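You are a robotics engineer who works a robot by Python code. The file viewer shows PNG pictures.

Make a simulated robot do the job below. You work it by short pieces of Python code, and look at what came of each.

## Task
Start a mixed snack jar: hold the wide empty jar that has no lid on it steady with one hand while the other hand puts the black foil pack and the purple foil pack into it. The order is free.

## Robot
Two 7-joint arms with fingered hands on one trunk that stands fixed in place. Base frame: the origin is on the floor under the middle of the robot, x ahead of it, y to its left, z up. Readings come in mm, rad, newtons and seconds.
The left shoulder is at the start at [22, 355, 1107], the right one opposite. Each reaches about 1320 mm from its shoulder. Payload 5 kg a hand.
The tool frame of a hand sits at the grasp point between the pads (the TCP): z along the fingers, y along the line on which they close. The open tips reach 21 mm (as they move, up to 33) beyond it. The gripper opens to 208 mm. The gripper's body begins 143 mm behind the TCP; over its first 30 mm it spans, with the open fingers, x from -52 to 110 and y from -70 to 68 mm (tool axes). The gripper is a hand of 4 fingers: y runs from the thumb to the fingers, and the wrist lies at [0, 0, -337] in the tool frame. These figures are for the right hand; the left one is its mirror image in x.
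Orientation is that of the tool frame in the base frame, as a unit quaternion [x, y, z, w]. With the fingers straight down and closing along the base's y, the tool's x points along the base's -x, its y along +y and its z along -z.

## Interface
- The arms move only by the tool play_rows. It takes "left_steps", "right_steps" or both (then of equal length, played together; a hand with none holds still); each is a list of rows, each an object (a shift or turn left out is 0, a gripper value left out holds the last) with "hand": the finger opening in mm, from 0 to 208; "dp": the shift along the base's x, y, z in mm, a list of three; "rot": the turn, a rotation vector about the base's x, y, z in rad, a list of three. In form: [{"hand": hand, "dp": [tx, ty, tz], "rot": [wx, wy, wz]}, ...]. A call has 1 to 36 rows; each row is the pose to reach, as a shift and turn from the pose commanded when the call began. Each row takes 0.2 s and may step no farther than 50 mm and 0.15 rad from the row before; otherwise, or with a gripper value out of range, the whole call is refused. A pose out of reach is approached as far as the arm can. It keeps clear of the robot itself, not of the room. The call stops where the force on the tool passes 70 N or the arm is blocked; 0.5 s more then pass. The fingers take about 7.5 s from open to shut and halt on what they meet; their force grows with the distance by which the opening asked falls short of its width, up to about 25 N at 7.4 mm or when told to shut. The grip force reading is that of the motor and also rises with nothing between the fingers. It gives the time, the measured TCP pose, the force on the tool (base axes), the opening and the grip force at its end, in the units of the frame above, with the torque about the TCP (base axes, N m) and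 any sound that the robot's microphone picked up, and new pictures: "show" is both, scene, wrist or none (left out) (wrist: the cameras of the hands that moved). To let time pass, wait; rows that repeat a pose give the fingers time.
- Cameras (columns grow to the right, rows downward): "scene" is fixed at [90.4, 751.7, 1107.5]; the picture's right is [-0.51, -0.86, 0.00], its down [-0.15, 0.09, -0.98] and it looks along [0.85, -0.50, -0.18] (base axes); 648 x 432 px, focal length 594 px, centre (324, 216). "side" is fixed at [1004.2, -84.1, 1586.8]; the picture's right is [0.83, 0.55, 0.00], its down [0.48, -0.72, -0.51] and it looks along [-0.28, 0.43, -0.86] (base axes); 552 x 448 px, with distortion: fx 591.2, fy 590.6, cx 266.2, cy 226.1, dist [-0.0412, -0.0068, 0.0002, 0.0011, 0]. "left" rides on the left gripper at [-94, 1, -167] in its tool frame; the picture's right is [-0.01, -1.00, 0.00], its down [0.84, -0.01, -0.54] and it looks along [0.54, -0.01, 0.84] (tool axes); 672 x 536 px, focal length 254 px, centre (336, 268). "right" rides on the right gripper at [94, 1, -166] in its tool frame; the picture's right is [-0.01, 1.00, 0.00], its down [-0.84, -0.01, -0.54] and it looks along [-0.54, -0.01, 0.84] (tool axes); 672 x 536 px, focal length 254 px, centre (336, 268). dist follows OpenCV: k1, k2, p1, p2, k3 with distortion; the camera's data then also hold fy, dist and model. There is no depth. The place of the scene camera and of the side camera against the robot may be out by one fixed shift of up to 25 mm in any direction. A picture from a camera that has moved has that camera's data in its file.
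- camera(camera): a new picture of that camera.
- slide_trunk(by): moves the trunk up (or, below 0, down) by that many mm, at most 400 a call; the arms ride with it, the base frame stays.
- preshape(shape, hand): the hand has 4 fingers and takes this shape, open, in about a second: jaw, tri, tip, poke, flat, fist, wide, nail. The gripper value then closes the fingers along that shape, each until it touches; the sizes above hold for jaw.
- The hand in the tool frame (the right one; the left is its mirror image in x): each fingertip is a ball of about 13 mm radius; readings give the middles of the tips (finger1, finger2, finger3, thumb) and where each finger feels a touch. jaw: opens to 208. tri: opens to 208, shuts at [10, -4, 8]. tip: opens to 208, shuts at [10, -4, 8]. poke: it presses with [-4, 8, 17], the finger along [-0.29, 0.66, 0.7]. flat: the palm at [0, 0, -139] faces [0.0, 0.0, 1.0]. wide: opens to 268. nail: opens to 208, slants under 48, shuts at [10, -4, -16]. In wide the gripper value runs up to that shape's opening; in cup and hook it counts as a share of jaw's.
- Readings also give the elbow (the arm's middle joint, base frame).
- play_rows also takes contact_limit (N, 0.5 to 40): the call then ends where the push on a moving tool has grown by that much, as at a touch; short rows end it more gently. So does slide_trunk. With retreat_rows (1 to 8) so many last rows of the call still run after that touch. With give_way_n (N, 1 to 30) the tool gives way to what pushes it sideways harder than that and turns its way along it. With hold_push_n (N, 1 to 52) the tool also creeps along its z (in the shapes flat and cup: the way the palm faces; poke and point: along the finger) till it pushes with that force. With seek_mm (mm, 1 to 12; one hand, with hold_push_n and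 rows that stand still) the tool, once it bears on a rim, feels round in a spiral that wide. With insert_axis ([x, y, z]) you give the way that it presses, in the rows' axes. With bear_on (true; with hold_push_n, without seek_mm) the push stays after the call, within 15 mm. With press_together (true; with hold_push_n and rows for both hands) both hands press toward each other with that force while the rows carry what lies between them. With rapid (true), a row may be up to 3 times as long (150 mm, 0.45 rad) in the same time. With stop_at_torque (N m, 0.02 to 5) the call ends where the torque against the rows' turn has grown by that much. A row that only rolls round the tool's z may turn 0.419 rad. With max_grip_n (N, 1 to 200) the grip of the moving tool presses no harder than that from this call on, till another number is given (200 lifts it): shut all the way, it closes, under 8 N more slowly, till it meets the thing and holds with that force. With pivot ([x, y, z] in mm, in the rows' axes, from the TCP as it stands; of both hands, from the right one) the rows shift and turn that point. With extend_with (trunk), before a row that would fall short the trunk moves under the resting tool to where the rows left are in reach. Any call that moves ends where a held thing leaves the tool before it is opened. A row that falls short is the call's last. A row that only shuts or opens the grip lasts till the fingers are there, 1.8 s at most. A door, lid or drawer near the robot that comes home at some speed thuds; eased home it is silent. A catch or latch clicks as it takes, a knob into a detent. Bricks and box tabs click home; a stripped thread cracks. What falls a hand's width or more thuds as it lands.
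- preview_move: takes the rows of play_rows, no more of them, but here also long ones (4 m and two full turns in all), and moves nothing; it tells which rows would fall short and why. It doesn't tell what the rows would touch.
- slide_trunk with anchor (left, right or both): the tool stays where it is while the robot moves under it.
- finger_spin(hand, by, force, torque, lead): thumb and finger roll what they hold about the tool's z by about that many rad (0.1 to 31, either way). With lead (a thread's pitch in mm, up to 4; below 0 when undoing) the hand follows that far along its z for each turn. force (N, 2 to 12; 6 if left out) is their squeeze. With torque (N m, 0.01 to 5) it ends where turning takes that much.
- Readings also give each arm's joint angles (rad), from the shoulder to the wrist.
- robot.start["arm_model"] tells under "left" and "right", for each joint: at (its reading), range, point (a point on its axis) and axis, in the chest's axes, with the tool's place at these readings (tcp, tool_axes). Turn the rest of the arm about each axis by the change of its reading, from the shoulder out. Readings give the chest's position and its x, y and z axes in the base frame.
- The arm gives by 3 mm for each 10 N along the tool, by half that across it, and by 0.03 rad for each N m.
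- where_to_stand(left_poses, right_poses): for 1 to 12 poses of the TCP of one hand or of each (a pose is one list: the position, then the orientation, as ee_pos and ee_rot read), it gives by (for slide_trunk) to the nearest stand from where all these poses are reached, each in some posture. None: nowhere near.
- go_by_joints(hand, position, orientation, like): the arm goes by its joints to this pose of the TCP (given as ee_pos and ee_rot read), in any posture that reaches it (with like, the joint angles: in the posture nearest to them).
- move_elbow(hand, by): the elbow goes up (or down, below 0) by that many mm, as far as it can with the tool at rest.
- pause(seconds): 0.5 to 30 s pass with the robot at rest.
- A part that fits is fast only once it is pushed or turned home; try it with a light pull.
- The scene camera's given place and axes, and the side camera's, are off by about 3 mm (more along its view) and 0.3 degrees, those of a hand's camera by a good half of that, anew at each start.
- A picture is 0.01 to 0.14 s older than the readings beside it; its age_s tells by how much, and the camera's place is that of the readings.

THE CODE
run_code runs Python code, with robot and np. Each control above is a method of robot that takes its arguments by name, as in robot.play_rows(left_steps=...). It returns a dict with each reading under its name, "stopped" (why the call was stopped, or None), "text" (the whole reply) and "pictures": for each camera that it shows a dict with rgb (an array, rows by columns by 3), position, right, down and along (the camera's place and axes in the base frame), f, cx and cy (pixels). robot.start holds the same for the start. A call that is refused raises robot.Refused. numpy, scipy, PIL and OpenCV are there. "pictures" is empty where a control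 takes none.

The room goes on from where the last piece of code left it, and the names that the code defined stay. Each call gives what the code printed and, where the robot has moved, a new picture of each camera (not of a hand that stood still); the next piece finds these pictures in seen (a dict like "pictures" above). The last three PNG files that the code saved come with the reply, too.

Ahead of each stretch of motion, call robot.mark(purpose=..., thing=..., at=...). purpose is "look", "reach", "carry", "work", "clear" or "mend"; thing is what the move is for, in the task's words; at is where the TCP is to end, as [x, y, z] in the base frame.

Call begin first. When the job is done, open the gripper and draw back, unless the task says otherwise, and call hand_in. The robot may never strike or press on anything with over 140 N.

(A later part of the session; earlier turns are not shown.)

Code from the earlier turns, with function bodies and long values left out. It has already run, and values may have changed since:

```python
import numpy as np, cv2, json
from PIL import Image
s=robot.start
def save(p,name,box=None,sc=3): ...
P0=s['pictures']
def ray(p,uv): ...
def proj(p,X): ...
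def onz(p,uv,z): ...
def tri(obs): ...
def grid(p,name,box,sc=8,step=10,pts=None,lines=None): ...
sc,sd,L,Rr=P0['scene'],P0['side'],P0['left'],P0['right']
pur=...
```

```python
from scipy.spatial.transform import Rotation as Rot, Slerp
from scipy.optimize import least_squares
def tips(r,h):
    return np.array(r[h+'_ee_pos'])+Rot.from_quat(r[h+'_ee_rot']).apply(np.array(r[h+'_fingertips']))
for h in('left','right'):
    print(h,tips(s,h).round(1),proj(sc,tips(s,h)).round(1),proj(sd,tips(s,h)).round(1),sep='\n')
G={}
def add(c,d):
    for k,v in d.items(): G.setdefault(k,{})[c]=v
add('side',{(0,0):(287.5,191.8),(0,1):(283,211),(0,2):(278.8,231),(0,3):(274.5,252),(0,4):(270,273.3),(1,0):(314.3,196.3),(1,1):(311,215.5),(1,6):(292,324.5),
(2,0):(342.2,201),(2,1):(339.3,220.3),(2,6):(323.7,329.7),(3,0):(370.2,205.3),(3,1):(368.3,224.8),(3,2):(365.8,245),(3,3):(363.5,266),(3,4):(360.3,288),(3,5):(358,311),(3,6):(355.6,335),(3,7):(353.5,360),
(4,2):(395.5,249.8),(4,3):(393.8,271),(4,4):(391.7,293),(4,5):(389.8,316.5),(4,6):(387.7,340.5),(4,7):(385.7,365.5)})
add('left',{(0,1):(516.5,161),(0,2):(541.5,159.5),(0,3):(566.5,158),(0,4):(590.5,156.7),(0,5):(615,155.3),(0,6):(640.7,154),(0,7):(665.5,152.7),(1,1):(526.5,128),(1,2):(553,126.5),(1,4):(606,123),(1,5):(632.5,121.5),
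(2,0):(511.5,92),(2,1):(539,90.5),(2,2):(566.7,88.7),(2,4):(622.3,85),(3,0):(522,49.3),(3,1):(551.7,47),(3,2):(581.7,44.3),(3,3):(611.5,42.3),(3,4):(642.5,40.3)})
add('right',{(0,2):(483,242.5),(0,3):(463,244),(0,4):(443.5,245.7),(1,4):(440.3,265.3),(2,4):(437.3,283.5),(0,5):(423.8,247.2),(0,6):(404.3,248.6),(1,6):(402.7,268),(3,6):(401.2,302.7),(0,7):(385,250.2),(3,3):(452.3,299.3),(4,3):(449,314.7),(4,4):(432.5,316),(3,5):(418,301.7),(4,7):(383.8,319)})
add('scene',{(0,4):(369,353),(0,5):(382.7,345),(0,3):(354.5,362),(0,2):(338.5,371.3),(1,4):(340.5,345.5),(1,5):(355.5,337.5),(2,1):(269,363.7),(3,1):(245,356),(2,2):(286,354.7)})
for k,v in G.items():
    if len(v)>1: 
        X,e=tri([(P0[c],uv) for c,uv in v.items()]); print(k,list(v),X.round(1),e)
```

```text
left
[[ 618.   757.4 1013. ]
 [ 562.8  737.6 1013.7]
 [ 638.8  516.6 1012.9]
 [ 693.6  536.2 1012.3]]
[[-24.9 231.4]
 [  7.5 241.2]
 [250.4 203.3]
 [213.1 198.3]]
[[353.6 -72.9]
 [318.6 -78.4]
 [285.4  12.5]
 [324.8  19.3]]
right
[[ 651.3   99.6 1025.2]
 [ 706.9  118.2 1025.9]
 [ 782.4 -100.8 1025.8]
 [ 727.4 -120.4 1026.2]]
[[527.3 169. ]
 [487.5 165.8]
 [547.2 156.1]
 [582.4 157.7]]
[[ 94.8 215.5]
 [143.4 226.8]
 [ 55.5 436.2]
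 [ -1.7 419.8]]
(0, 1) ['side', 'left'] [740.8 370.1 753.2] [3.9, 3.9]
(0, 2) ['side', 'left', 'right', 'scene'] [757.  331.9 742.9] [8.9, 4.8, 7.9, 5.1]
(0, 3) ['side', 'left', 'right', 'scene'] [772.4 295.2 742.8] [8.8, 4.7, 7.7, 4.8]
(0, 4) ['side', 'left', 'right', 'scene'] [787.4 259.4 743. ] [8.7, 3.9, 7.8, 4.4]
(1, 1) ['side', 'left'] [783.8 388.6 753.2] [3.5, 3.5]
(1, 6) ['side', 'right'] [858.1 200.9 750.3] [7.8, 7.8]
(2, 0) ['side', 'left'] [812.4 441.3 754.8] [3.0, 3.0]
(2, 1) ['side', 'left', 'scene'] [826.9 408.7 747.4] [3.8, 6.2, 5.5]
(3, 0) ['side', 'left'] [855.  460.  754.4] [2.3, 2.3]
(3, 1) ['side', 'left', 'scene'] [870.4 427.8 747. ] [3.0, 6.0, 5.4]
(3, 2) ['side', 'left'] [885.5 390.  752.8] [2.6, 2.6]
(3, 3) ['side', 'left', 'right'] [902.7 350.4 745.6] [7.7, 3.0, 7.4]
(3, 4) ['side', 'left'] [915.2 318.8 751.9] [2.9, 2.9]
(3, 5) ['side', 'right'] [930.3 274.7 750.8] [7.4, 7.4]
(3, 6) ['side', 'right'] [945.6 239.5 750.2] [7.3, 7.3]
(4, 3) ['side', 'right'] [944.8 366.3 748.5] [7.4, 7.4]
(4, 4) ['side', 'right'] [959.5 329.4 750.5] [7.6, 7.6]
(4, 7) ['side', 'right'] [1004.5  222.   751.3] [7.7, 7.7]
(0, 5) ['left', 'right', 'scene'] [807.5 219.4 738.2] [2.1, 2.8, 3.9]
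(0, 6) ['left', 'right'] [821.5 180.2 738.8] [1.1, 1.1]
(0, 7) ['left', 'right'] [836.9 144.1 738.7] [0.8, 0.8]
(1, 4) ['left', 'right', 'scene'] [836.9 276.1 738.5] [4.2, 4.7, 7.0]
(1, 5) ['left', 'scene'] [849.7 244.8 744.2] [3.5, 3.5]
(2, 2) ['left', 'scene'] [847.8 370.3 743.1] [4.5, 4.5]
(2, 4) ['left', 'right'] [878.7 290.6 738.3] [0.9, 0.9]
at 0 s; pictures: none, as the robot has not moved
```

```python
cams=['scene','side','left','right']
def adj(p,v):
    q=dict(p);R=Rot.from_rotvec(v[3:6])
    q['position']=np.array(p['position'])+v[:3]
    for a in('right','down','along'): q[a]=R.apply(p[a])
    return q
keys=[k for k,v in G.items() if len(v)>1]
tl,tr=tips(s,'left'),tips(s,'right')
ctrl=[('scene',tl[2],(239,201.5)),('scene',tl[3],(201.3,196.5)),('scene',tr[0],(520.5,165.5)),('scene',tr[1],(480.3,163)),('scene',tr[2],(542,153.2)),('scene',tr[3],(577.5,154.7)),
('side',tr[1],(145,212)),]
def res(x):
    C={c:adj(P0[c],x[6*i:6*i+6]) for i,c in enumerate(cams)}
    r=[]
    for i,c in enumerate(cams):
        v=x[6*i:6*i+6]
        r+=list(v[:3]/(14 if i<2 else 1.5))+list(v[3:]/(0.004 if i<2 else .003))
    zt=x[24];o=25
    for k in keys:
        X=[x[o],x[o+1],zt];o+=2
        for c,uv in G[k].items(): r+=list((proj(C[c],np.array(X))[0]-uv)/.5)
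    for k,v in pur.items():
        X=x[o:o+3];o+=3
        for c,uv in v.items(): r+=list((proj(C[c],X)[0]-uv)/.8)
    for c,X,uv in ctrl: r+=list((proj(C[c],X)[0]-uv)/2)
    return np.array(r)
x0=[0]*24+[740]
for k in keys: x0+=list(tri([(P0[c],uv) for c,uv in G[k].items()])[0][:2])
for k,v in pur.items(): x0+=list(tri([(P0[c],uv) for c,uv in v.items()])[0])
sol=least_squares(res,np.array(x0,float),loss='soft_l1',x_scale='jac')
x=sol.x
np.set_printoptions(suppress=True,precision=3)
print(x[:24].reshape(4,6),x[24],np.sqrt(np.mean(sol.fun**2)),np.abs(sol.fun).max())
print(x[-12:].reshape(4,3)); print(sol.fun[-14:])
CAL={c:x[6*i:6*i+6] for i,c in enumerate(cams)}
C0={c:adj(P0[c],CAL[c]) for c in cams}
ZT=x[24];PUR=x[-12:].reshape(4,3)
blk=[dict(side=(385.8,205.8),scene=(215.5,353.3),left=(538,21.3)),dict(side=(421.3,197.8),scene=(174.3,350)),dict(side=(432,219),scene=(186.5,338.3)),dict(side=(396.3,228.3),scene=(225.7,341.5))]
BLK=[]
for v in blk:
    X,e=tri([(C0[c],uv) for c,uv in v.items()]);print(X,e);BLK.append(X)
BLK=np.array(BLK)
for Q in(PUR,BLK):
    print(Q.mean(0),[np.linalg.norm(Q[i]-Q[i-1]).round(1) for i in range(4)])
    d=Q[1]-Q[0]+Q[2]-Q[3];print(np.degrees(np.arctan2(d[1],d[0])))
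# jar
rim={'side':[(315,275.7),(349.7,308),(279.3,308),(290,285),(340,286)],'right':[(436.3,299),(384.5,301),(409,320.7),(428,314.5),(392,315)],'scene':[(384,282),(326.5,283),(355,272.7)]}
bot={'side':[(311,295.7),(311,357.5),(278.3,326),(344.5,327),(288,347.5),(336,348)],'right':[(405,261),(380.8,282),(401,298.2),(387,268),(419,290.5)],'scene':[(355,335.7),(326.5,324),(383.5,324)],'left':[(634.5,116),(650,83),(671,65)]}
th=np.linspace(0,2*np.pi,720)
def circ(c,r,z,th=th): return np.c_[c[0]+r*np.cos(th),c[1]+r*np.sin(th),z+0*th]
def rj(v,obs):
    r=[]
    for c,uvs in obs.items():
        pp=proj(C0[c],circ(v[:2],v[3],v[2])).astype(np.float32)
        for uv in uvs: r.append(cv2.pointPolygonTest(pp.reshape(-1,1,2),uv,True))
    return np.array(r)
for obs,z in((rim,820),(bot,740)):
    so=least_squares(rj,[890,210,z,50],args=(obs,),diff_step=1e-4);print(so.x,so.fun.round(1))
```

```text
[[  2.711 -12.364  -3.068   0.002  -0.     -0.003]
 [  9.853 -13.932  -1.271  -0.001  -0.001   0.001]
 [ -1.136   0.319   0.432  -0.      0.001  -0.001]
 [  0.337  -0.319  -0.633  -0.001   0.     -0.001]] 738.0806759586969 0.42169004527090037 2.675368727372984
[[805.798 352.885 747.631]
 [870.632 352.281 749.321]
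 [870.398 307.895 749.017]
 [805.418 308.336 748.771]]
[-0.244 -0.16  -0.054 -0.078  0.266  0.365  0.422  0.091  0.042  0.168
 -0.078  0.128 -0.27   0.008]
[885.184 459.111 748.872] [0.6, 0.8, 0.8]
[927.719 508.018 748.315] [0.1, 0.1]
[961.228 478.81  749.196] [0.3, 0.3]
[919.746 430.124 748.345] [0.5, 0.5]
[838.061 330.349 748.685] [np.float64(44.6), np.float64(64.9), np.float64(44.4), np.float64(65.0)]
-0.46144095389403744
[923.469 469.016 748.682] [np.float64(45.1), np.float64(64.8), np.float64(44.5), np.float64(64.0)]
49.27517341670897
[891.866 208.608 817.484  49.085] [-0.2  0.1 -0.3  0.5 -0.6  0.2 -1.5  0.4 -0.4  1.4  0.6  0.2 -0.8]
[890.894 209.643 742.898  49.231] [-0.3  0.2 -0.  -0.9  0.3 -0.3 -0.2  0.2 -0.4 -0.5  0.2 -0.5  0.8  0.2
  0.1 -0.1  0.7]
at 0 s; pictures: none, as the robot has not moved
```

```python
JAR=np.array([891.3,209.1])
pts=np.r_[circ(JAR,50,738,th[::15]),circ(JAR,48,820,th[::15])]
grid(C0['scene'],'a.png',(300,255,410,345),10,pts=pts)
grid(C0['scene'],'b.png',(300,255,410,345),10)
def topmap(p,z,xr=(500,1400),yr=(-400,900),k=1):
    xs=np.arange(xr[1],xr[0],-1/k);ys=np.arange(yr[1],yr[0],-1/k)
    Y,X=np.meshgrid(ys,xs)
    uv=proj(p,np.c_[X.ravel(),Y.ravel(),np.full(X.size,z)]).astype(np.float32).reshape(*X.shape,2)
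    im=cv2.remap(np.ascontiguousarray(p['rgb']),uv[...,0],uv[...,1],cv2.INTER_CUBIC)
    return im
im=topmap(C0['side'],738);im2=topmap(C0['right'],738)
m=im.sum(2)==0;im[m]=im2[m]
for X in range(500,1400,100): cv2.line(im,(0,1400-X),(1300,1400-X),(255,0,0),1);cv2.putText(im,str(X),(2,1400-X-2),0,.5,(255,255,0),1)
for Y in range(-400,900,100): cv2.line(im,(900-Y,0),(900-Y,900),(255,0,0),1);cv2.putText(im,str(Y),(900-Y+2,14),0,.5,(255,255,0),1)
Image.fromarray(im).save('c.png')
```

```text
at 0 s; pictures: a.png, b.png, c.png
```

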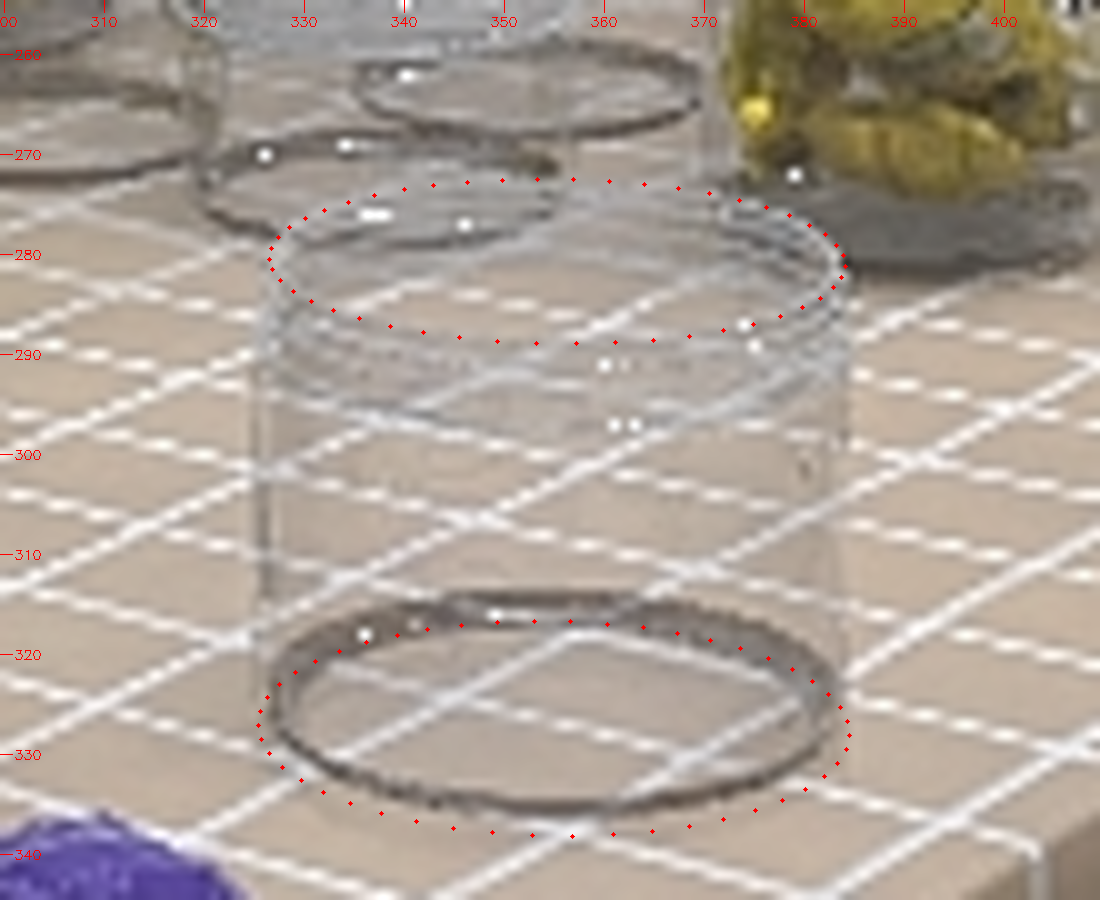

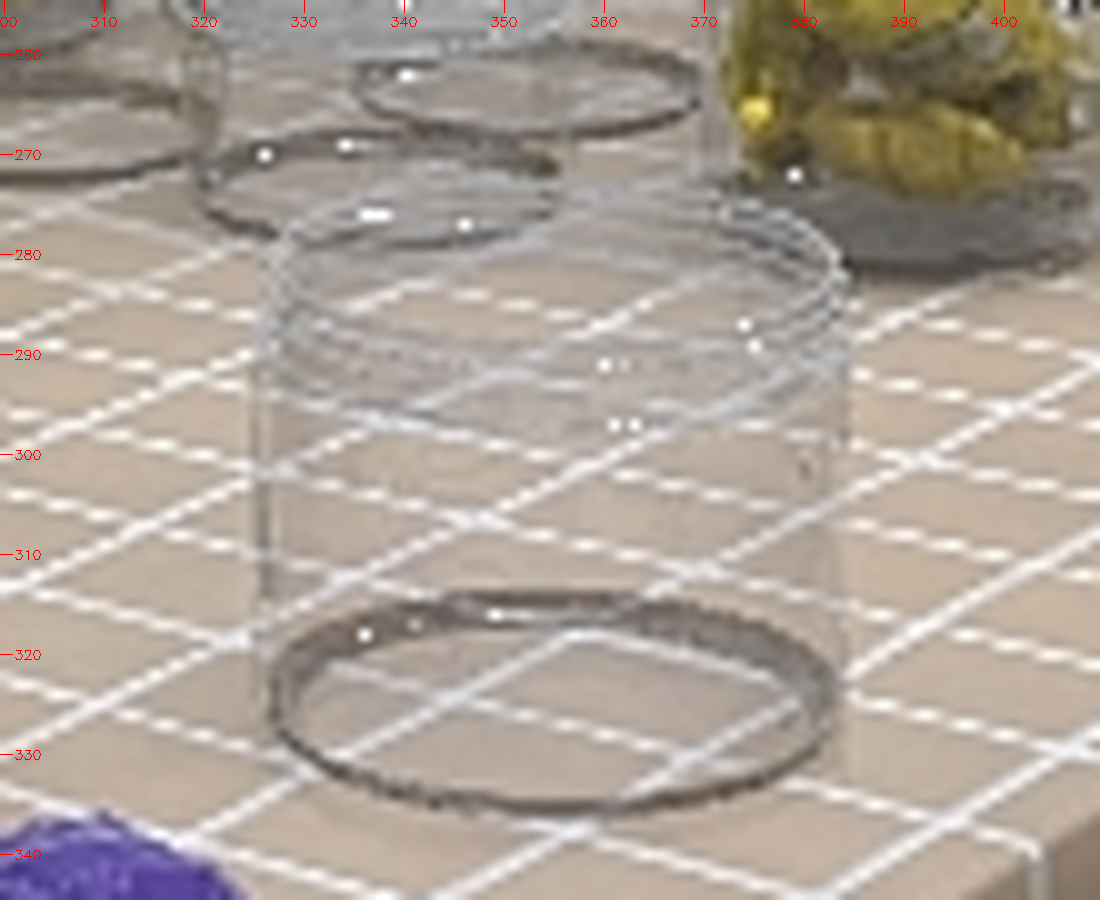

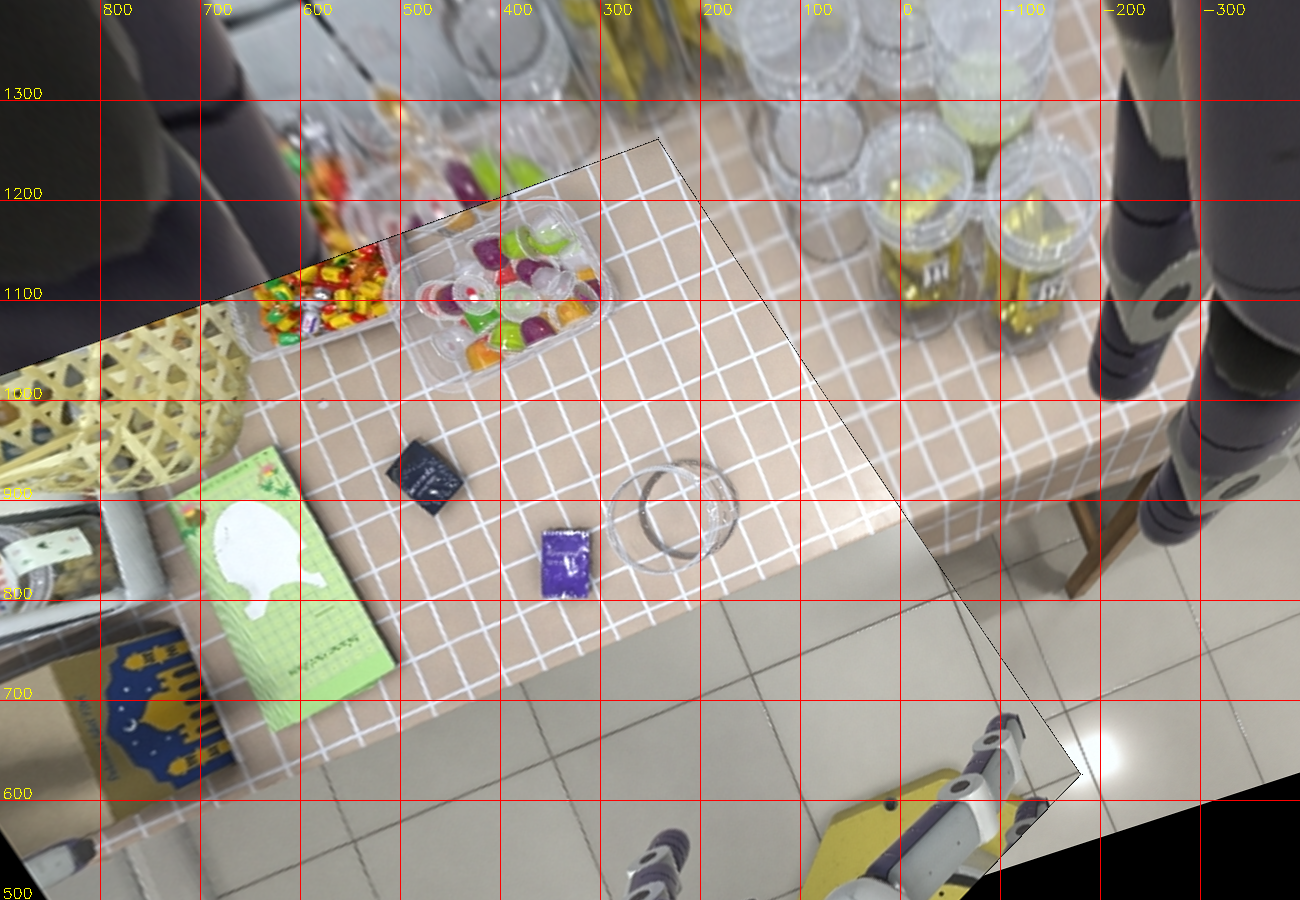

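```python
robot.mark(purpose="reach",thing="purple foil pack",at=[830,330,760])
r=robot.preshape(shape='tip',hand='left')
print(r['text'])
```

```text
time_s: 0.9
left_ee_pos: [628.4, 636.9, 1021.1]
left_ee_rot: [-0.165, 0.986, 0.001, -0.001]
left_contact_force: [0.7, 0.2, -0.1]
left_ft_torque: [0.0, 0.0, 0.0]
left_finger_gap: 207.8
left_finger_force: 0.0
left_shape: tip
left_fingertips: [[-29.5, 117.3, 8.4], [29.1, 116.5, 7.8], [29.2, -117.2, 8.1], [-29.0, -116.5, 8.6]]
left_joint angles: [-0.398, 2.187, 0.449, 1.67, -1.016, 1.491, -0.902]
left_elbow: [170.8, 763.6, 1373.5]
right_ee_pos: [717.0, -0.4, 1034.3]
right_ee_rot: [-0.164, 0.986, 0.0, -0.001]
right_contact_force: [0.1, -0.9, 0.5]
right_ft_torque: [-0.01, -0.01, 0.03]
right_finger_gap: 207.9
right_finger_force: 0.1
right_shape: jaw
right_fingertips: [[29.7, 116.0, 9.3], [-28.9, 115.6, 8.5], [-29.4, -116.1, 8.5], [28.9, -116.8, 8.2]]
right_joint angles: [1.765, 0.152, -1.295, 1.302, -1.466, 1.911, 2.435]
right_elbow: [518.7, -398.0, 1213.6]
trunk travel left (down, up): [-484.0, 137.0]
chest position: [0.9, 0.3, 1106.4]
chest axes: [[1.0, 0.0, -0.0066], [0.0, 1.0, 0.0], [0.0066, 0.0, 1.0]]
at 1 s; pictures: scene, side
```

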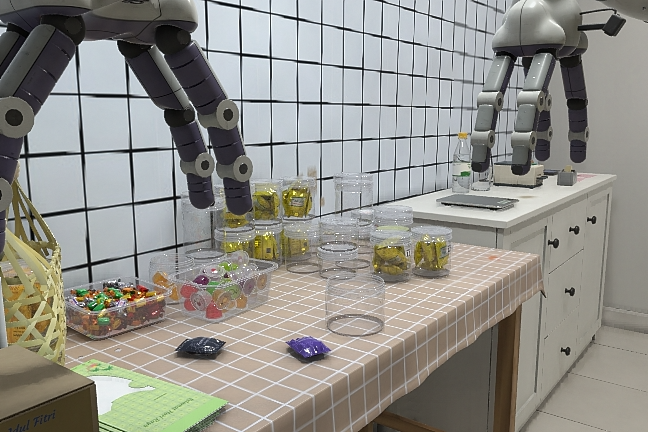

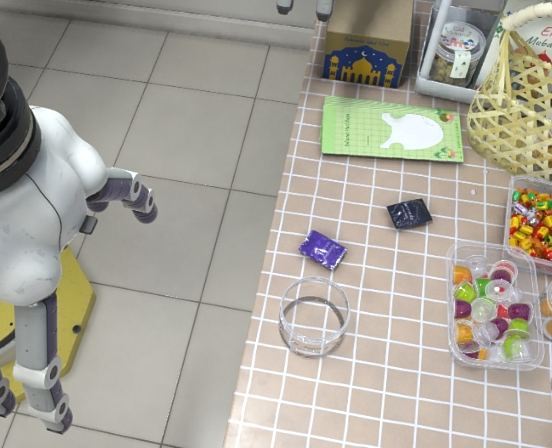

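```python
def Rside(psi,p):   # right hand, camera on top
    psi,p=np.radians([psi,p])
    z=np.array([np.cos(psi)*np.cos(p),np.sin(psi)*np.cos(p),-np.sin(p)])
    x=np.array([np.cos(psi)*np.sin(p),np.sin(psi)*np.sin(p),np.cos(p)])
    return Rot.from_matrix(np.c_[x,np.cross(z,x),z])
def Rleft(psi,p=90):  # left hand, camera toward azimuth psi
    return Rside(psi,p)*Rot.from_rotvec([0,0,np.pi])
def pose(r,h): return np.array(r[h+'_ee_pos'],float),Rot.from_quat(r[h+'_ee_rot'])
def ease(n):
    t=np.arange(1,n+1)/n; return t*t*(3-2*t)
def bez(P,t):
    P=[np.array(p,float) for p in P]
    while len(P)>1: P=[a*(1-t)+b*t for a,b in zip(P[:-1],P[1:])]
    return P[0]
def rows(start,p1,R1,n,hand=None,via=(),rfrac=1.):
    p0,R0=start;rv=(R1*R0.inv()).as_rotvec();out=[]
    for i,t in enumerate(ease(n)):
        u=min(1,(i+1)/n/rfrac);u=u*u*(3-2*u)
        d={'dp':(bez([p0,*via,p1],t)-p0).tolist(),'rot':(rv*u).tolist()}
        if hand is not None: d['hand']=float(hand)
        out.append(d)
    return out
PSI=72;RJ=Rside(PSI,20)
uJ=np.array([np.cos(np.radians(PSI)),np.sin(np.radians(PSI)),0])
pJ=np.r_[JAR,ZT+51]
preJ=pJ-150*uJ+[0,0,55]
cB=BLK.mean(0);cP=PUR.mean(0)
RB=Rleft(49.3)
preB=np.r_[cB[:2],865]-RB.apply([-12,-4,0])
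rr=rows(pose(r,'right'),preJ,RJ,28,hand=150)
ll=rows(pose(r,'left'),preB,RB,28,hand=70,via=[np.r_[preB[:2]+[-40,15],990]])
print(np.linalg.norm(rr[-1]['rot']),preJ,preB)
print(robot.preview_move(left_steps=ll,right_steps=rr)['text'])
print(robot.where_to_stand(left_poses=[[*cB[:2],760,*RB.as_quat()],[*cP[:2],760,*Rleft(0).as_quat()],[*JAR,850,*Rleft(0).as_quat()],[*JAR,900,*Rleft(0).as_quat()]],right_poses=[[*pJ,*RJ.as_quat()]]*4)['text'])
```

```text
2.390966118955301 [844.947  66.442 844.081] [912.612 462.527 865.   ]
left hand would fall short: row 21, 22, 23, 24, 25, 26, 27, 28 (row 21: joint 1, 2 at its end (1 is at the shoulder); short by 6.0 mm and 0.017 rad; another posture of the arm reaches the last pose; with extend_with the robot looks for a place from which the rows are in reach)
left fingertips at the last pose, as now bent (base frame): [[842.0, 560.0, 856.0], [804.0, 516.0, 856.0], [982.0, 363.0, 857.0], [1020.0, 407.0, 857.0]]
right fingertips at the last pose, as now bent (base frame): [[961.0, 49.0, 868.0], [955.0, 30.0, 814.0], [734.0, 101.0, 814.0], [739.0, 120.0, 868.0]]
by: -200.0
at 1 s; pictures: scene, side
```

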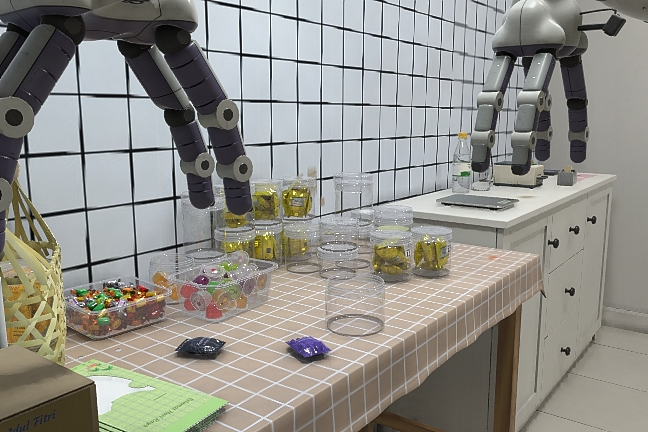

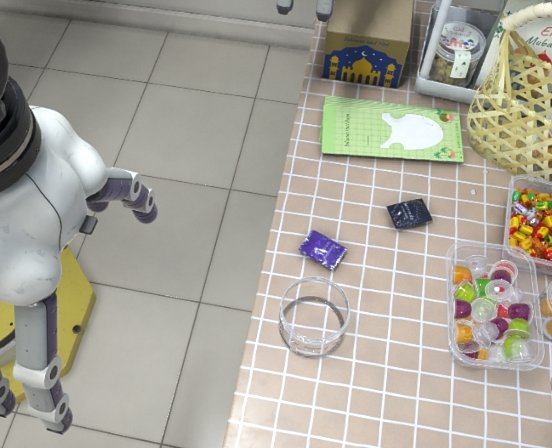

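```python
AM=s['arm_model']
def fk(h,q,chest=None,all_=False):
    m=AM[h];P=np.array(m['point']);A=np.array(m['axis'])
    R=np.eye(3);t=np.zeros(3);pts=[]
    for i in range(7):
        pts.append(R@P[i]+t)
        Ri=Rot.from_rotvec(A[i]/np.linalg.norm(A[i])*(q[i]-m['at'][i])).as_matrix()
        t=t+R@(P[i]-Ri@P[i]);R=R@Ri
    Rc=np.array(r['chest axes']).T;pc=np.array(r['chest position']) if chest is None else chest
    p=Rc@(R@np.array(m['tcp'])+t)+pc;Rt=Rc@R@np.array(m['tool_axes']).T
    if all_: return p,Rot.from_matrix(Rt),np.array(pts)@Rc.T+pc
    return p,Rot.from_matrix(Rt)
print(fk('left',r['left_joint angles'],all_=True)[::2],r['left_ee_pos'])
def ik(h,p,R,q0,w=1.,chest=None,marg=0.05):
    lo,hi=np.array(AM[h]['range']).T
    def f(q):
        a,b=fk(h,q,chest);return np.r_[a-p,300*(b*R.inv()).as_rotvec(),w*(q-q0)]
    so=least_squares(f,np.clip(q0,lo+marg+1e-3,hi-marg-1e-3),bounds=(lo+marg,hi-marg))
    return so.x,np.linalg.norm(so.fun[:6])
q0=np.array(r['left_joint angles'])
for nm,p,R in [('preB',preB,RB),('B',np.r_[cB[:2],760],RB),('B60',np.r_[cB[:2],760],Rleft(49,60)),('P',np.r_[cP[:2],760],Rleft(0)),('P60',np.r_[cP[:2],760],Rleft(0,60)),('J',np.r_[JAR,850],Rleft(0)),('Jh',np.r_[JAR,900],Rleft(0))]:
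    for qq in(q0,np.array([1.3,.6,-1.2,.9,-.9,1.6,-.9])):
        q,e=ik('left',p,R,qq);print(nm,q.round(2),round(e,1),fk('left',q,all_=True)[2][3].round())
```

```text
(array([ 626.683,  636.491, 1019.879]), array([[  20.9  ,  268.9  , 1106.268],
       [  20.9  ,  355.6  , 1106.268],
       [  55.775,  480.391, 1187.439],
       [ 172.812,  762.167, 1375.856],
       [ 326.362,  741.698, 1383.157],
       [ 627.143,  636.066, 1357.094],
       [ 627.093,  636.135, 1302.091]])) [628.4, 636.9, 1021.1]
preB [-1.1   2.52  0.91  1.2  -1.09  1.28 -0.31] 38.7 [ 416.  631. 1277.]
preB [ 1.67  0.58 -1.55  0.96 -1.55  1.68 -0.32] 0.0 [ 465.  604. 1150.]
B [-1.1   2.52  0.72  1.29 -1.03  1.03 -0.32] 62.5 [ 416.  634. 1272.]
B [ 1.57  0.57 -1.57  0.93 -1.57  1.56 -0.35] 0.0 [ 470.  599. 1102.]
B60 [-1.1   2.52  0.77  1.58 -1.75  1.04  0.24] 48.1 [ 416.  633. 1273.]
B60 [ 1.48  0.66 -1.53  1.41 -2.17  1.57  0.05] 0.0 [ 445.  637. 1067.]
P [-1.1   2.52  0.85  1.54 -1.17  1.05 -0.87] 53.3 [ 416.  632. 1276.]
P [ 1.53  0.6  -1.51  1.33 -1.62  1.59 -0.85] 0.0 [ 461.  614. 1088.]
P60 [-1.04  2.51  0.74  1.85 -1.86  0.78 -0.23] 0.0 [ 404.  636. 1295.]
P60 [ 1.32  0.82 -1.34  1.85 -2.17  1.37 -0.55] 0.0 [ 384.  705. 1020.]
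J [-1.1   2.52  1.04  1.57 -1.21  1.07 -0.77] 115.6 [ 416.  628. 1282.]
J [ 1.66  0.33 -1.56  1.05 -1.52  1.65 -0.86] 0.0 [ 513.  488. 1149.]
Jh [-1.1   2.52  1.12  1.53 -1.21  1.17 -0.77] 110.3 [ 415.  627. 1285.]
Jh [ 1.71  0.32 -1.55  1.02 -1.5   1.7  -0.87] 0.0 [ 511.  482. 1175.]
at 1 s; pictures: none, as the robot has not moved
```

```python
for nm,p,R in [('B',np.r_[cB[:2],760],RB),('preB',preB,RB),('P',np.r_[cP[:2],760],Rleft(0)),('J',np.r_[JAR,850],Rleft(0)),('Jh',np.r_[JAR,900],Rleft(0)),('J60',np.r_[JAR,850],Rleft(-20,60))]:
    print(nm,robot.where_to_stand(left_poses=[[*p,*R.as_quat()]])['text'])
print('right',robot.where_to_stand(right_poses=[[*pJ,*RJ.as_quat()]])['text'])
print(robot.preview_move(right_steps=rr+[{'dp':(pJ-pose(r,'right')[0]).tolist(),'rot':rr[-1]['rot']}])['text'])
qr,e=ik('right',pJ,RJ,np.array([1.3,.3,-1.2,1.2,-1.4,.7,-.5]));print(qr,e,fk('right',qr,all_=True)[2].round())
for tgt,R in [(np.r_[preB[:2],900],RB),(np.array([760,480,1000]),RB),(np.array([650,520,1000]),RB),(np.array([780,450,950]),Rleft(30,60))]:
    q1,e=ik('left',tgt,R,np.array([1.3,.6,-1.2,.9,-.9,1.6,-.9]));print('target',tgt,q1.round(2))
    a=fk('left',q0)[0];d=(tgt-a)/np.linalg.norm(tgt-a)
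    for t in np.linspace(0,1,9):
        p,Rt,pts=fk('left',q0+(q1-q0)*t,all_=True);v=p-a
        print('  ',p.round(),Rt.apply([0,0,1]).round(2),'off',np.linalg.norm(v-d*np.clip(v@d,0,None)).round(),'elbow',pts[3].round())
grid(C0['side'],'a.png',(310,0,552,200),5,20)
grid(C0['scene'],'b.png',(0,130,200,432),4,20)
```

```text
B by: 0.0
preB by: 0.0
P by: 0.0
J by: 0.0
Jh by: 0.0
J60 by: 0.0
right by: -300.0
every row is in reach
right fingertips at the last pose, as now bent (base frame): [[1008.0, 191.0, 813.0], [1001.0, 172.0, 759.0], [781.0, 244.0, 759.0], [786.0, 262.0, 813.0]]
[ 1.068  0.221 -1.131  1.243 -1.468  0.589 -2.294] 0.01869332832372573 [[  21. -268. 1106.]
 [  21. -355. 1106.]
 [ 151. -388. 1034.]
 [ 469. -434.  874.]
 [ 590. -337.  870.]
 [ 793.  -92.  904.]
 [ 809.  -43.  886.]]
target [912.612 462.527 900.   ] [ 1.71  0.57 -1.55  0.94 -1.53  1.72 -0.33]
   [ 627.  636. 1020.] [-0.  0. -1.] off 0.0 elbow [ 173.  762. 1376.]
   [ 585.  783. 1009.] [ 0.08 -0.09 -0.99] off 153.0 elbow [  87.  819. 1311.]
   [552. 863. 939.] [ 0.13 -0.21 -0.97] off 252.0 elbow [  45.  854. 1215.]
   [558. 870. 841.] [ 0.14 -0.34 -0.93] off 302.0 elbow [  56.  865. 1114.]
   [608. 814. 756.] [ 0.1  -0.44 -0.89] off 318.0 elbow [ 117.  852. 1033.]
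   [686. 718. 714.] [ 0.02 -0.48 -0.87] off 302.0 elbow [212. 816. 992.]
   [770. 612. 724.] [-0.06 -0.43 -0.9 ] off 239.0 elbow [ 318.  759. 1004.]
   [848. 523. 786.] [-0.08 -0.26 -0.96] off 138.0 elbow [ 409.  685. 1066.]
   [913. 463. 900.] [-0. -0. -1.] off 0.0 elbow [ 466.  599. 1168.]
target [ 760  480 1000] [ 1.75  0.84 -1.36  1.45 -1.5   1.92 -0.08]
   [ 627.  636. 1020.] [-0.  0. -1.] off 0.0 elbow [ 173.  762. 1376.]
   [ 574.  751. 1023.] [ 0.05 -0.06 -1.  ] off 125.0 elbow [  88.  811. 1327.]
   [534. 810. 983.] [ 0.08 -0.15 -0.98] off 200.0 elbow [  39.  845. 1250.]
   [527. 816. 924.] [ 0.09 -0.26 -0.96] off 226.0 elbow [  36.  863. 1165.]
   [556. 775. 873.] [ 0.06 -0.35 -0.93] off 214.0 elbow [  75.  863. 1091.]
   [609. 704. 852.] [ 0.01 -0.39 -0.92] off 182.0 elbow [ 148.  847. 1048.]
   [669. 621. 867.] [-0.04 -0.35 -0.94] off 150.0 elbow [ 237.  815. 1048.]
   [721. 542. 918.] [-0.05 -0.21 -0.98] off 89.0 elbow [ 321.  769. 1092.]
   [ 760.  480. 1000.] [-0. -0. -1.] off 0.0 elbow [ 382.  711. 1175.]
target [ 650  520 1000] [ 1.71  1.05 -1.28  1.74 -1.43  1.96  0.01]
   [ 627.  636. 1020.] [-0.  0. -1.] off 0.0 elbow [ 173.  762. 1376.]
   [ 569.  731. 1027.] [ 0.03 -0.04 -1.  ] off 111.0 elbow [  90.  805. 1339.]
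   [ 522.  780. 1001.] [ 0.05 -0.11 -0.99] off 179.0 elbow [  37.  837. 1276.]
   [502. 786. 958.] [ 0.05 -0.2  -0.98] off 204.0 elbow [  21.  857. 1202.]
   [512. 755. 919.] [ 0.03 -0.28 -0.96] off 193.0 elbow [  42.  865. 1134.]
   [544. 701. 900.] [-0.   -0.31 -0.95] off 159.0 elbow [  94.  861. 1088.]
   [584. 635. 908.] [-0.03 -0.28 -0.96] off 119.0 elbow [ 165.  845. 1073.]
   [621. 572. 942.] [-0.04 -0.17 -0.98] off 68.0 elbow [ 240.  817. 1096.]
   [ 650.  520. 1000.] [-0. -0. -1.] off 0.0 elbow [ 301.  780. 1155.]
target [780 450 950] [ 1.58  0.9  -1.29  1.91 -2.01  1.78 -0.16]
   [ 627.  636. 1020.] [-0.  0. -1.] off 0.0 elbow [ 173.  762. 1376.]
   [ 574.  745. 1006.] [ 0.04  0.01 -1.  ] off 122.0 elbow [  93.  810. 1329.]
   [534. 802. 958.] [ 0.06 -0.01 -1.  ] off 200.0 elbow [  45.  843. 1257.]
   [526. 809. 896.] [ 0.07 -0.04 -1.  ] off 235.0 elbow [  35.  862. 1175.]
   [553. 772. 842.] [ 0.08 -0.06 -0.99] off 235.0 elbow [  65.  865. 1101.]
   [606. 705. 816.] [ 0.11 -0.05 -0.99] off 216.0 elbow [ 127.  852. 1050.]
   [670. 622. 826.] [ 0.17  0.01 -0.99] off 177.0 elbow [ 209.  825. 1033.]
   [732. 533. 873.] [ 0.28  0.12 -0.95] off 102.0 elbow [ 294.  785. 1056.]
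   [780. 450. 950.] [ 0.43  0.25 -0.87] off 0.0 elbow [ 365.  733. 1117.]
at 1 s; pictures: scene, side, a.png, b.png
```

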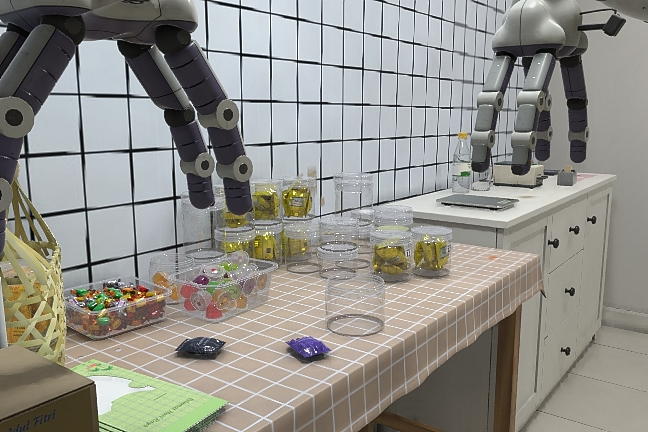

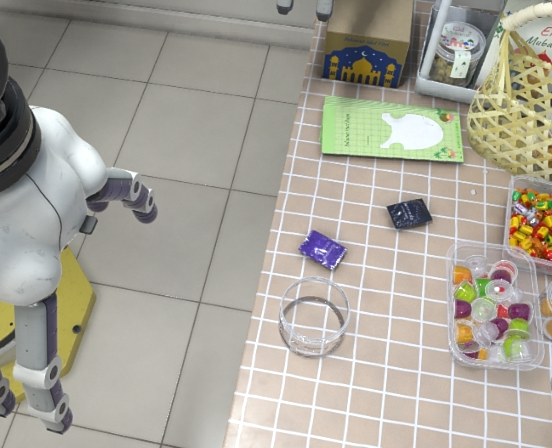

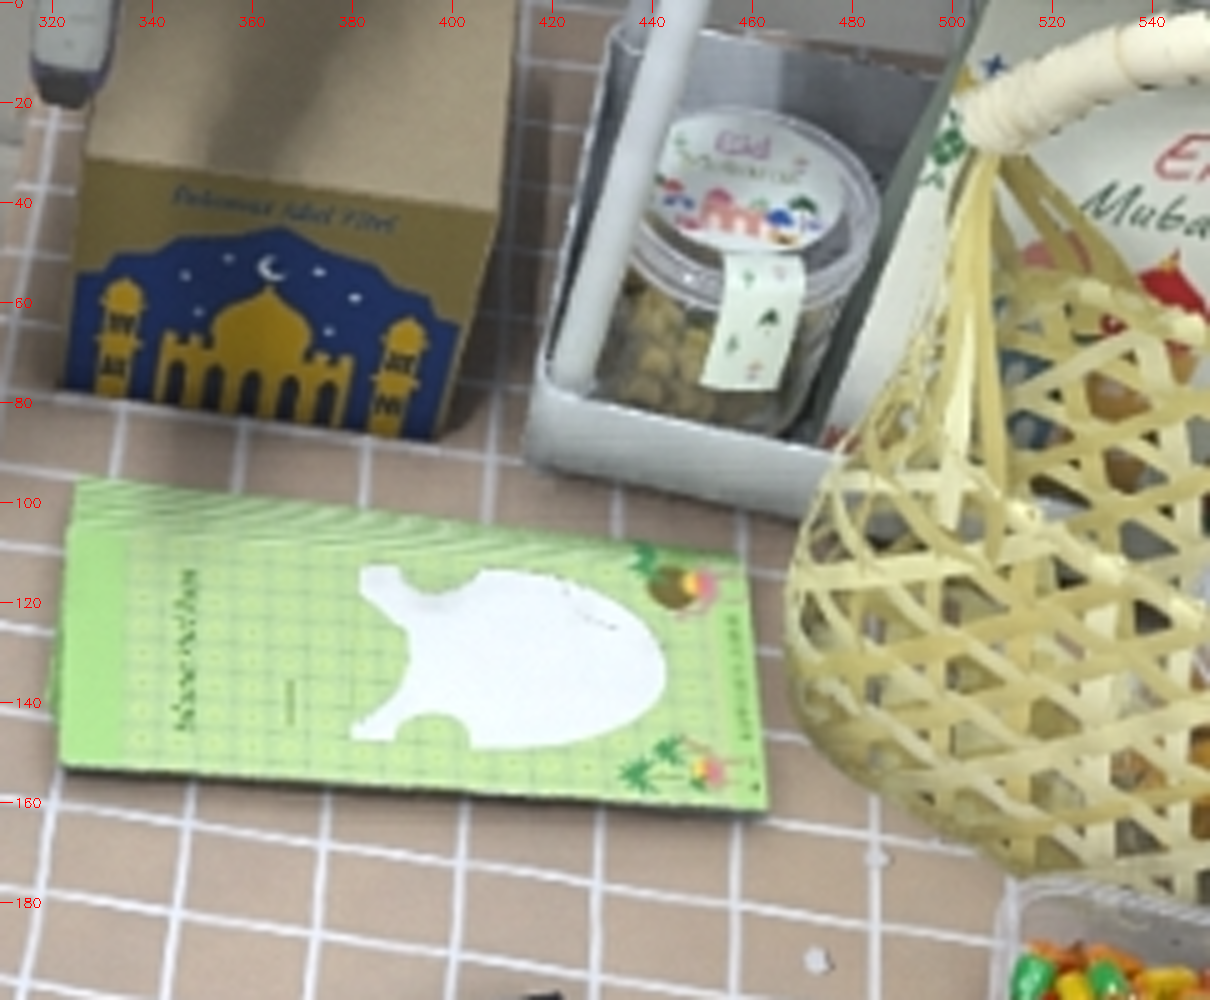

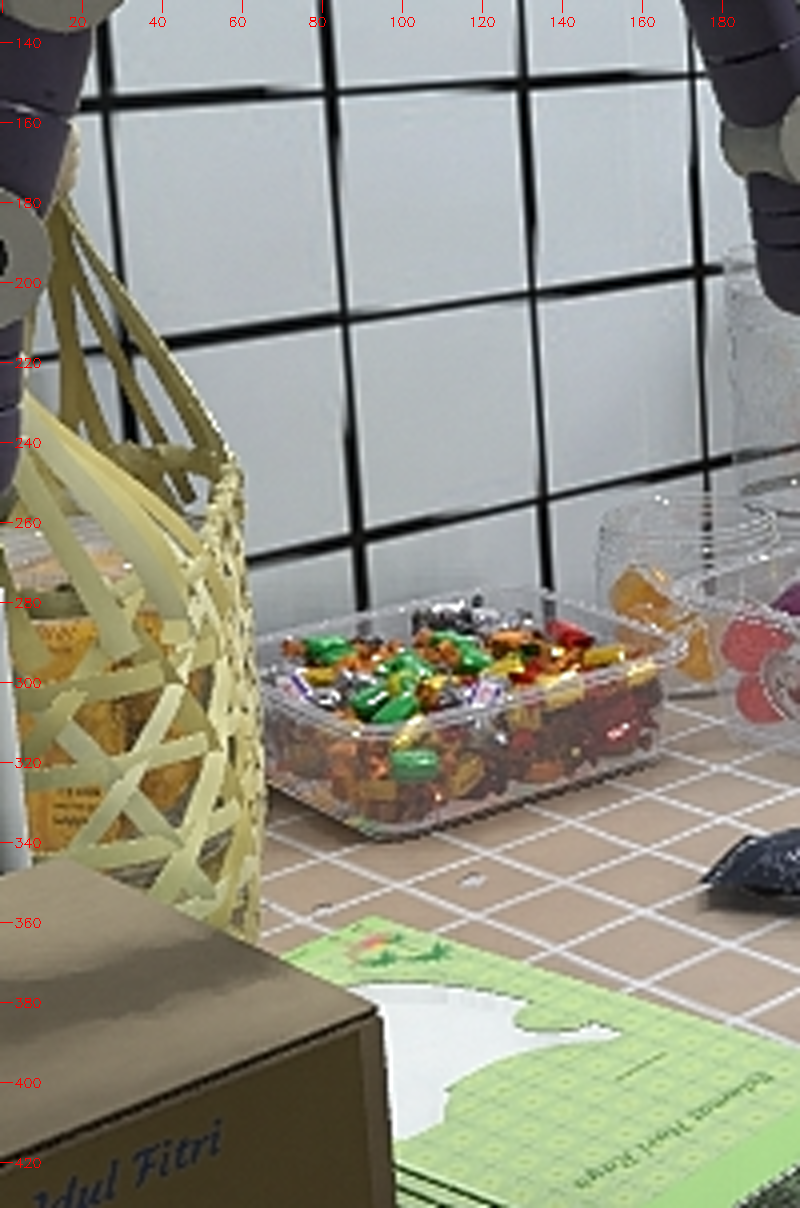

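```python
print('box top',tri([(C0['side'],(409,42)),(C0['scene'],(16,343))]),tri([(C0['side'],(326.5,31)),(C0['scene'],(94,382))]))
print('white handle base',onz(C0['side'],(425,78),770))
best=[]
for tgt in ([760,480,1000],[720,480,1020],[680,480,1000],[650,520,1000],[800,450,1020],[700,420,1000]):
  tgt=np.array(tgt,float)
  for q1_ in (1.7,2.0,2.3,2.6):
    seed=np.array([q1_,.8,-1.3-(q1_-1.7),1.5,-1.4,1.8,-.2])
    q1,e=ik('left',tgt,RB,seed)
    a=fk('left',q0)[0];d=(tgt-a)/np.linalg.norm(tgt-a)
    ps=np.array([fk('left',q0+(q1-q0)*t)[0] for t in np.linspace(0,1,17)]);v=ps-a
    off=np.linalg.norm(v-np.outer(np.clip(v@d,0,None),d),axis=1).max()
    print(tgt,q1.round(2),round(e,1),'off',off.round(),'minz',ps[:,2].min().round())
def Rright(psi,p): return Rside(psi,p)*Rot.from_rotvec([0,0,np.pi])  # camera below
RJ=Rright(PSI,26);pJ=np.r_[JAR,ZT+52]-8*uJ;preJ=pJ-140*uJ+[0,0,60]
rr=rows(pose(r,'right'),preJ,RJ,26,hand=150)
print(np.linalg.norm(rr[-1]['rot']))
print(robot.preview_move(right_steps=rr+[{'dp':(pJ-pose(r,'right')[0]).tolist(),'rot':rr[-1]['rot']}])['text'])
print('right',robot.where_to_stand(right_poses=[[*pJ,*RJ.as_quat()]])['text'])
```

```text
box top (array([775.492, 718.477, 857.451]), [0.7, 0.7]) (array([639.108, 662.73 , 856.091]), [0.8, 0.8])
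white handle base [816.06  743.671 770.   ]
[ 760.  480. 1000.] [ 1.75  0.84 -1.37  1.45 -1.49  1.91 -0.08] 0.0 off 226.0 minz 852.0
[ 760.  480. 1000.] [ 1.92  0.85 -1.64  1.45 -1.37  1.79 -0.1 ] 0.0 off 223.0 minz 843.0
[ 760.  480. 1000.] [ 2.09  0.83 -1.9   1.45 -1.24  1.67 -0.13] 0.0 off 219.0 minz 832.0
[ 760.  480. 1000.] [ 2.23  0.78 -2.14  1.45 -1.12  1.56 -0.18] 0.0 off 215.0 minz 819.0
[ 720.  480. 1020.] [ 1.77  0.89 -1.35  1.55 -1.45  1.95 -0.02] 0.0 off 212.0 minz 877.0
[ 720.  480. 1020.] [ 1.96  0.9  -1.63  1.55 -1.34  1.82 -0.04] 0.0 off 210.0 minz 869.0
[ 720.  480. 1020.] [ 2.15  0.88 -1.91  1.55 -1.22  1.7  -0.08] 0.0 off 206.0 minz 858.0
[ 720.  480. 1020.] [ 2.31  0.83 -2.15  1.55 -1.1   1.58 -0.13] 0.0 off 203.0 minz 844.0
[ 680.  480. 1000.] [ 1.74  0.96 -1.34  1.68 -1.43  1.93  0.04] 0.0 off 203.0 minz 884.0
[ 680.  480. 1000.] [ 1.96  0.98 -1.63  1.68 -1.33  1.8   0.02] 0.0 off 203.0 minz 875.0
[ 680.  480. 1000.] [ 2.17  0.95 -1.92  1.68 -1.22  1.67 -0.02] 0.0 off 200.0 minz 865.0
[ 680.  480. 1000.] [ 2.34  0.89 -2.18  1.68 -1.12  1.55 -0.07] 0.0 off 197.0 minz 852.0
[ 650.  520. 1000.] [ 1.74  1.05 -1.32  1.74 -1.42  1.94  0.01] 0.0 off 204.0 minz 899.0
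[ 650.  520. 1000.] [ 1.97  1.07 -1.63  1.74 -1.33  1.82 -0.01] 0.0 off 206.0 minz 889.0
[ 650.  520. 1000.] [ 2.2   1.04 -1.94  1.74 -1.24  1.7  -0.05] 0.0 off 205.0 minz 876.0
[ 650.  520. 1000.] [ 2.4   0.98 -2.21  1.74 -1.14  1.58 -0.1 ] 0.0 off 202.0 minz 862.0
[ 800.  450. 1020.] [ 1.78  0.73 -1.38  1.31 -1.51  1.92 -0.11] 0.0 off 235.0 minz 838.0
[ 800.  450. 1020.] [ 1.92  0.74 -1.63  1.31 -1.37  1.8  -0.13] 0.0 off 231.0 minz 830.0
[ 800.  450. 1020.] [ 2.07  0.72 -1.88  1.31 -1.23  1.69 -0.16] 0.0 off 226.0 minz 819.0
[ 800.  450. 1020.] [ 2.19  0.68 -2.1   1.31 -1.09  1.59 -0.2 ] 0.0 off 222.0 minz 807.0
[ 700.  420. 1000.] [ 1.75  0.86 -1.35  1.65 -1.42  1.91  0.11] 0.0 off 199.0 minz 870.0
[ 700.  420. 1000.] [ 1.95  0.87 -1.63  1.65 -1.31  1.77  0.09] 0.0 off 196.0 minz 865.0
[ 700.  420. 1000.] [ 2.14  0.85 -1.9   1.65 -1.2   1.64  0.04] 0.0 off 193.0 minz 856.0
[ 700.  420. 1000.] [ 2.3   0.8  -2.14  1.65 -1.09  1.52 -0.01] 0.0 off 189.0 minz 847.0
1.4206670926440412
every row is in reach
right fingertips at the last pose, as now bent (base frame): [[777.0, 234.0, 760.0], [785.0, 258.0, 812.0], [1006.0, 186.0, 812.0], [999.0, 161.0, 760.0]]
right by: -300.0
at 1 s; pictures: scene, side
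```

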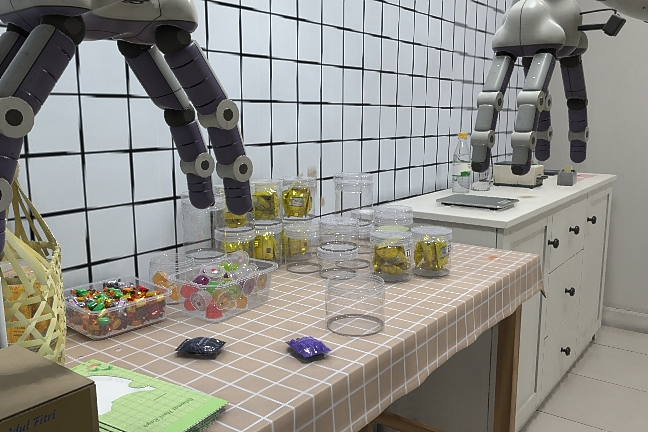

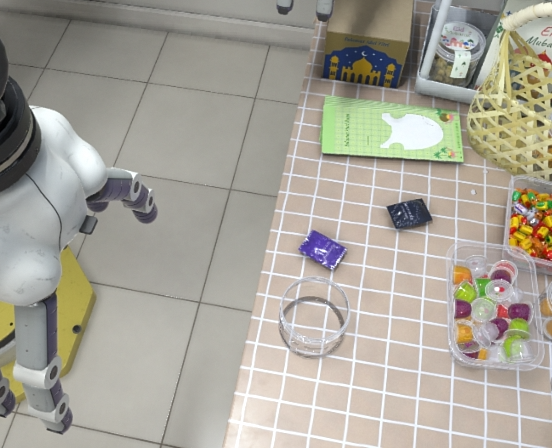

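```python
print('now',robot.where_to_stand(right_poses=[[*r['right_ee_pos'],*r['right_ee_rot']]])['text'])
for psi,p in[(72,26),(60,26),(45,26),(33,26),(72,40),(85,26)]:
    R=Rright(psi,p)
    q,e=ik('right',pJ,R,np.array([1.3,.2,-1.3,1.2,-1.4,.7,1.]))
    print(psi,p,robot.where_to_stand(right_poses=[[*pJ,*R.as_quat()]])['text'],q.round(2),round(e,1))
p0,R0=pose(r,'right');q=np.array(r['right_joint angles'])
for i,d in enumerate(rr+[{'dp':(pJ-p0).tolist(),'rot':rr[-1]['rot']}]):
    q,e=ik('right',p0+d['dp'],Rot.from_rotvec(d['rot'])*R0,q)
    if i%4==2: print(i,q.round(2),round(e,1),fk('right',q,all_=True)[2][[3,5]].round().tolist())
# what the present left posture could reach
p0,R0=pose(r,'left')
for nm,p,R in [('B45',np.r_[cB[:2],755],Rleft(49,45)),('B55',np.r_[cB[:2],755],Rleft(49,55)),('P60',np.r_[cP[:2],755],Rleft(0,60)),('J',np.r_[JAR,850],Rleft(-30,60)),('J',np.r_[JAR,850],Rleft(-30,70))]:
    print(nm,robot.preview_move(left_steps=[{'dp':(p-p0).tolist(),'rot':(R*R0.inv()).as_rotvec().tolist()}])['text'].split('\n')[0])
```

```text
now by: 100.0
72 26 by: -300.0 [ 1.21  0.25 -1.3   1.26 -1.44  0.58  0.98] 0.0
60 26 by: 0.0 [ 1.1   0.25 -1.2   1.42 -2.06  0.6   1.56] 0.0
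45 26 by: 0.0 [ 0.88  0.13 -0.96  1.54 -2.65  0.85  1.9 ] 0.0
33 26 by: 0.0 [ 1.44  0.18 -1.72  1.56 -2.81  0.83  2.95] 2.9
72 40 by: -100.0 [ 1.36  0.19 -1.41  1.19 -1.51  0.77  1.17] 0.0
85 26 by: -400.0 [ 1.18  0.15 -1.14  1.   -1.21  0.89  0.53] 0.0
2 [ 1.75  0.17 -1.29  1.34 -1.49  1.87  2.41] 0.0 [[520.0, -408.0, 1204.0], [712.0, -8.0, 1364.0]]
6 [ 1.69  0.25 -1.27  1.47 -1.57  1.72  2.32] 0.0 [[519.0, -448.0, 1172.0], [696.0, -41.0, 1332.0]]
10 [ 1.57  0.36 -1.24  1.62 -1.69  1.48  2.16] 0.0 [[510.0, -503.0, 1115.0], [683.0, -92.0, 1268.0]]
14 [ 1.41  0.46 -1.2   1.7  -1.78  1.18  1.91] 0.0 [[488.0, -551.0, 1040.0], [689.0, -148.0, 1179.0]]
18 [ 1.25  0.51 -1.15  1.67 -1.75  0.91  1.55] 0.0 [[462.0, -573.0, 970.0], [715.0, -191.0, 1085.0]]
22 [ 1.13  0.5  -1.1   1.59 -1.61  0.78  1.19] 0.0 [[446.0, -569.0, 920.0], [743.0, -215.0, 1016.0]]
26 [ 1.1   0.22 -1.13  1.26 -1.59  0.69  0.99] 0.0 [[478.0, -432.0, 890.0], [795.0, -87.0, 938.0]]
B45 left hand would fall short: row 1 (row 1: joint 1, 2 at its end (1 is at the shoulder); short by 47.0 mm and 0.105 rad; another posture of the arm reaches the last pose; with extend_with the robot looks for a place from which the rows are in reach)
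B55 left hand would fall short: row 1 (row 1: joint 1, 2 at its end (1 is at the shoulder); short by 36.0 mm and 0.07 rad; another posture of the arm reaches the last pose; with extend_with the robot looks for a place from which the rows are in reach)
P60 every row is in reach
J every row is in reach
J left hand would fall short: row 1 (row 1: joint 1, 2 at its end (1 is at the shoulder); short by 36.0 mm and 0.07 rad; another posture of the arm reaches the last pose; with extend_with the robot looks for a place from which the rows are in reach)
at 1 s; pictures: scene, side
```

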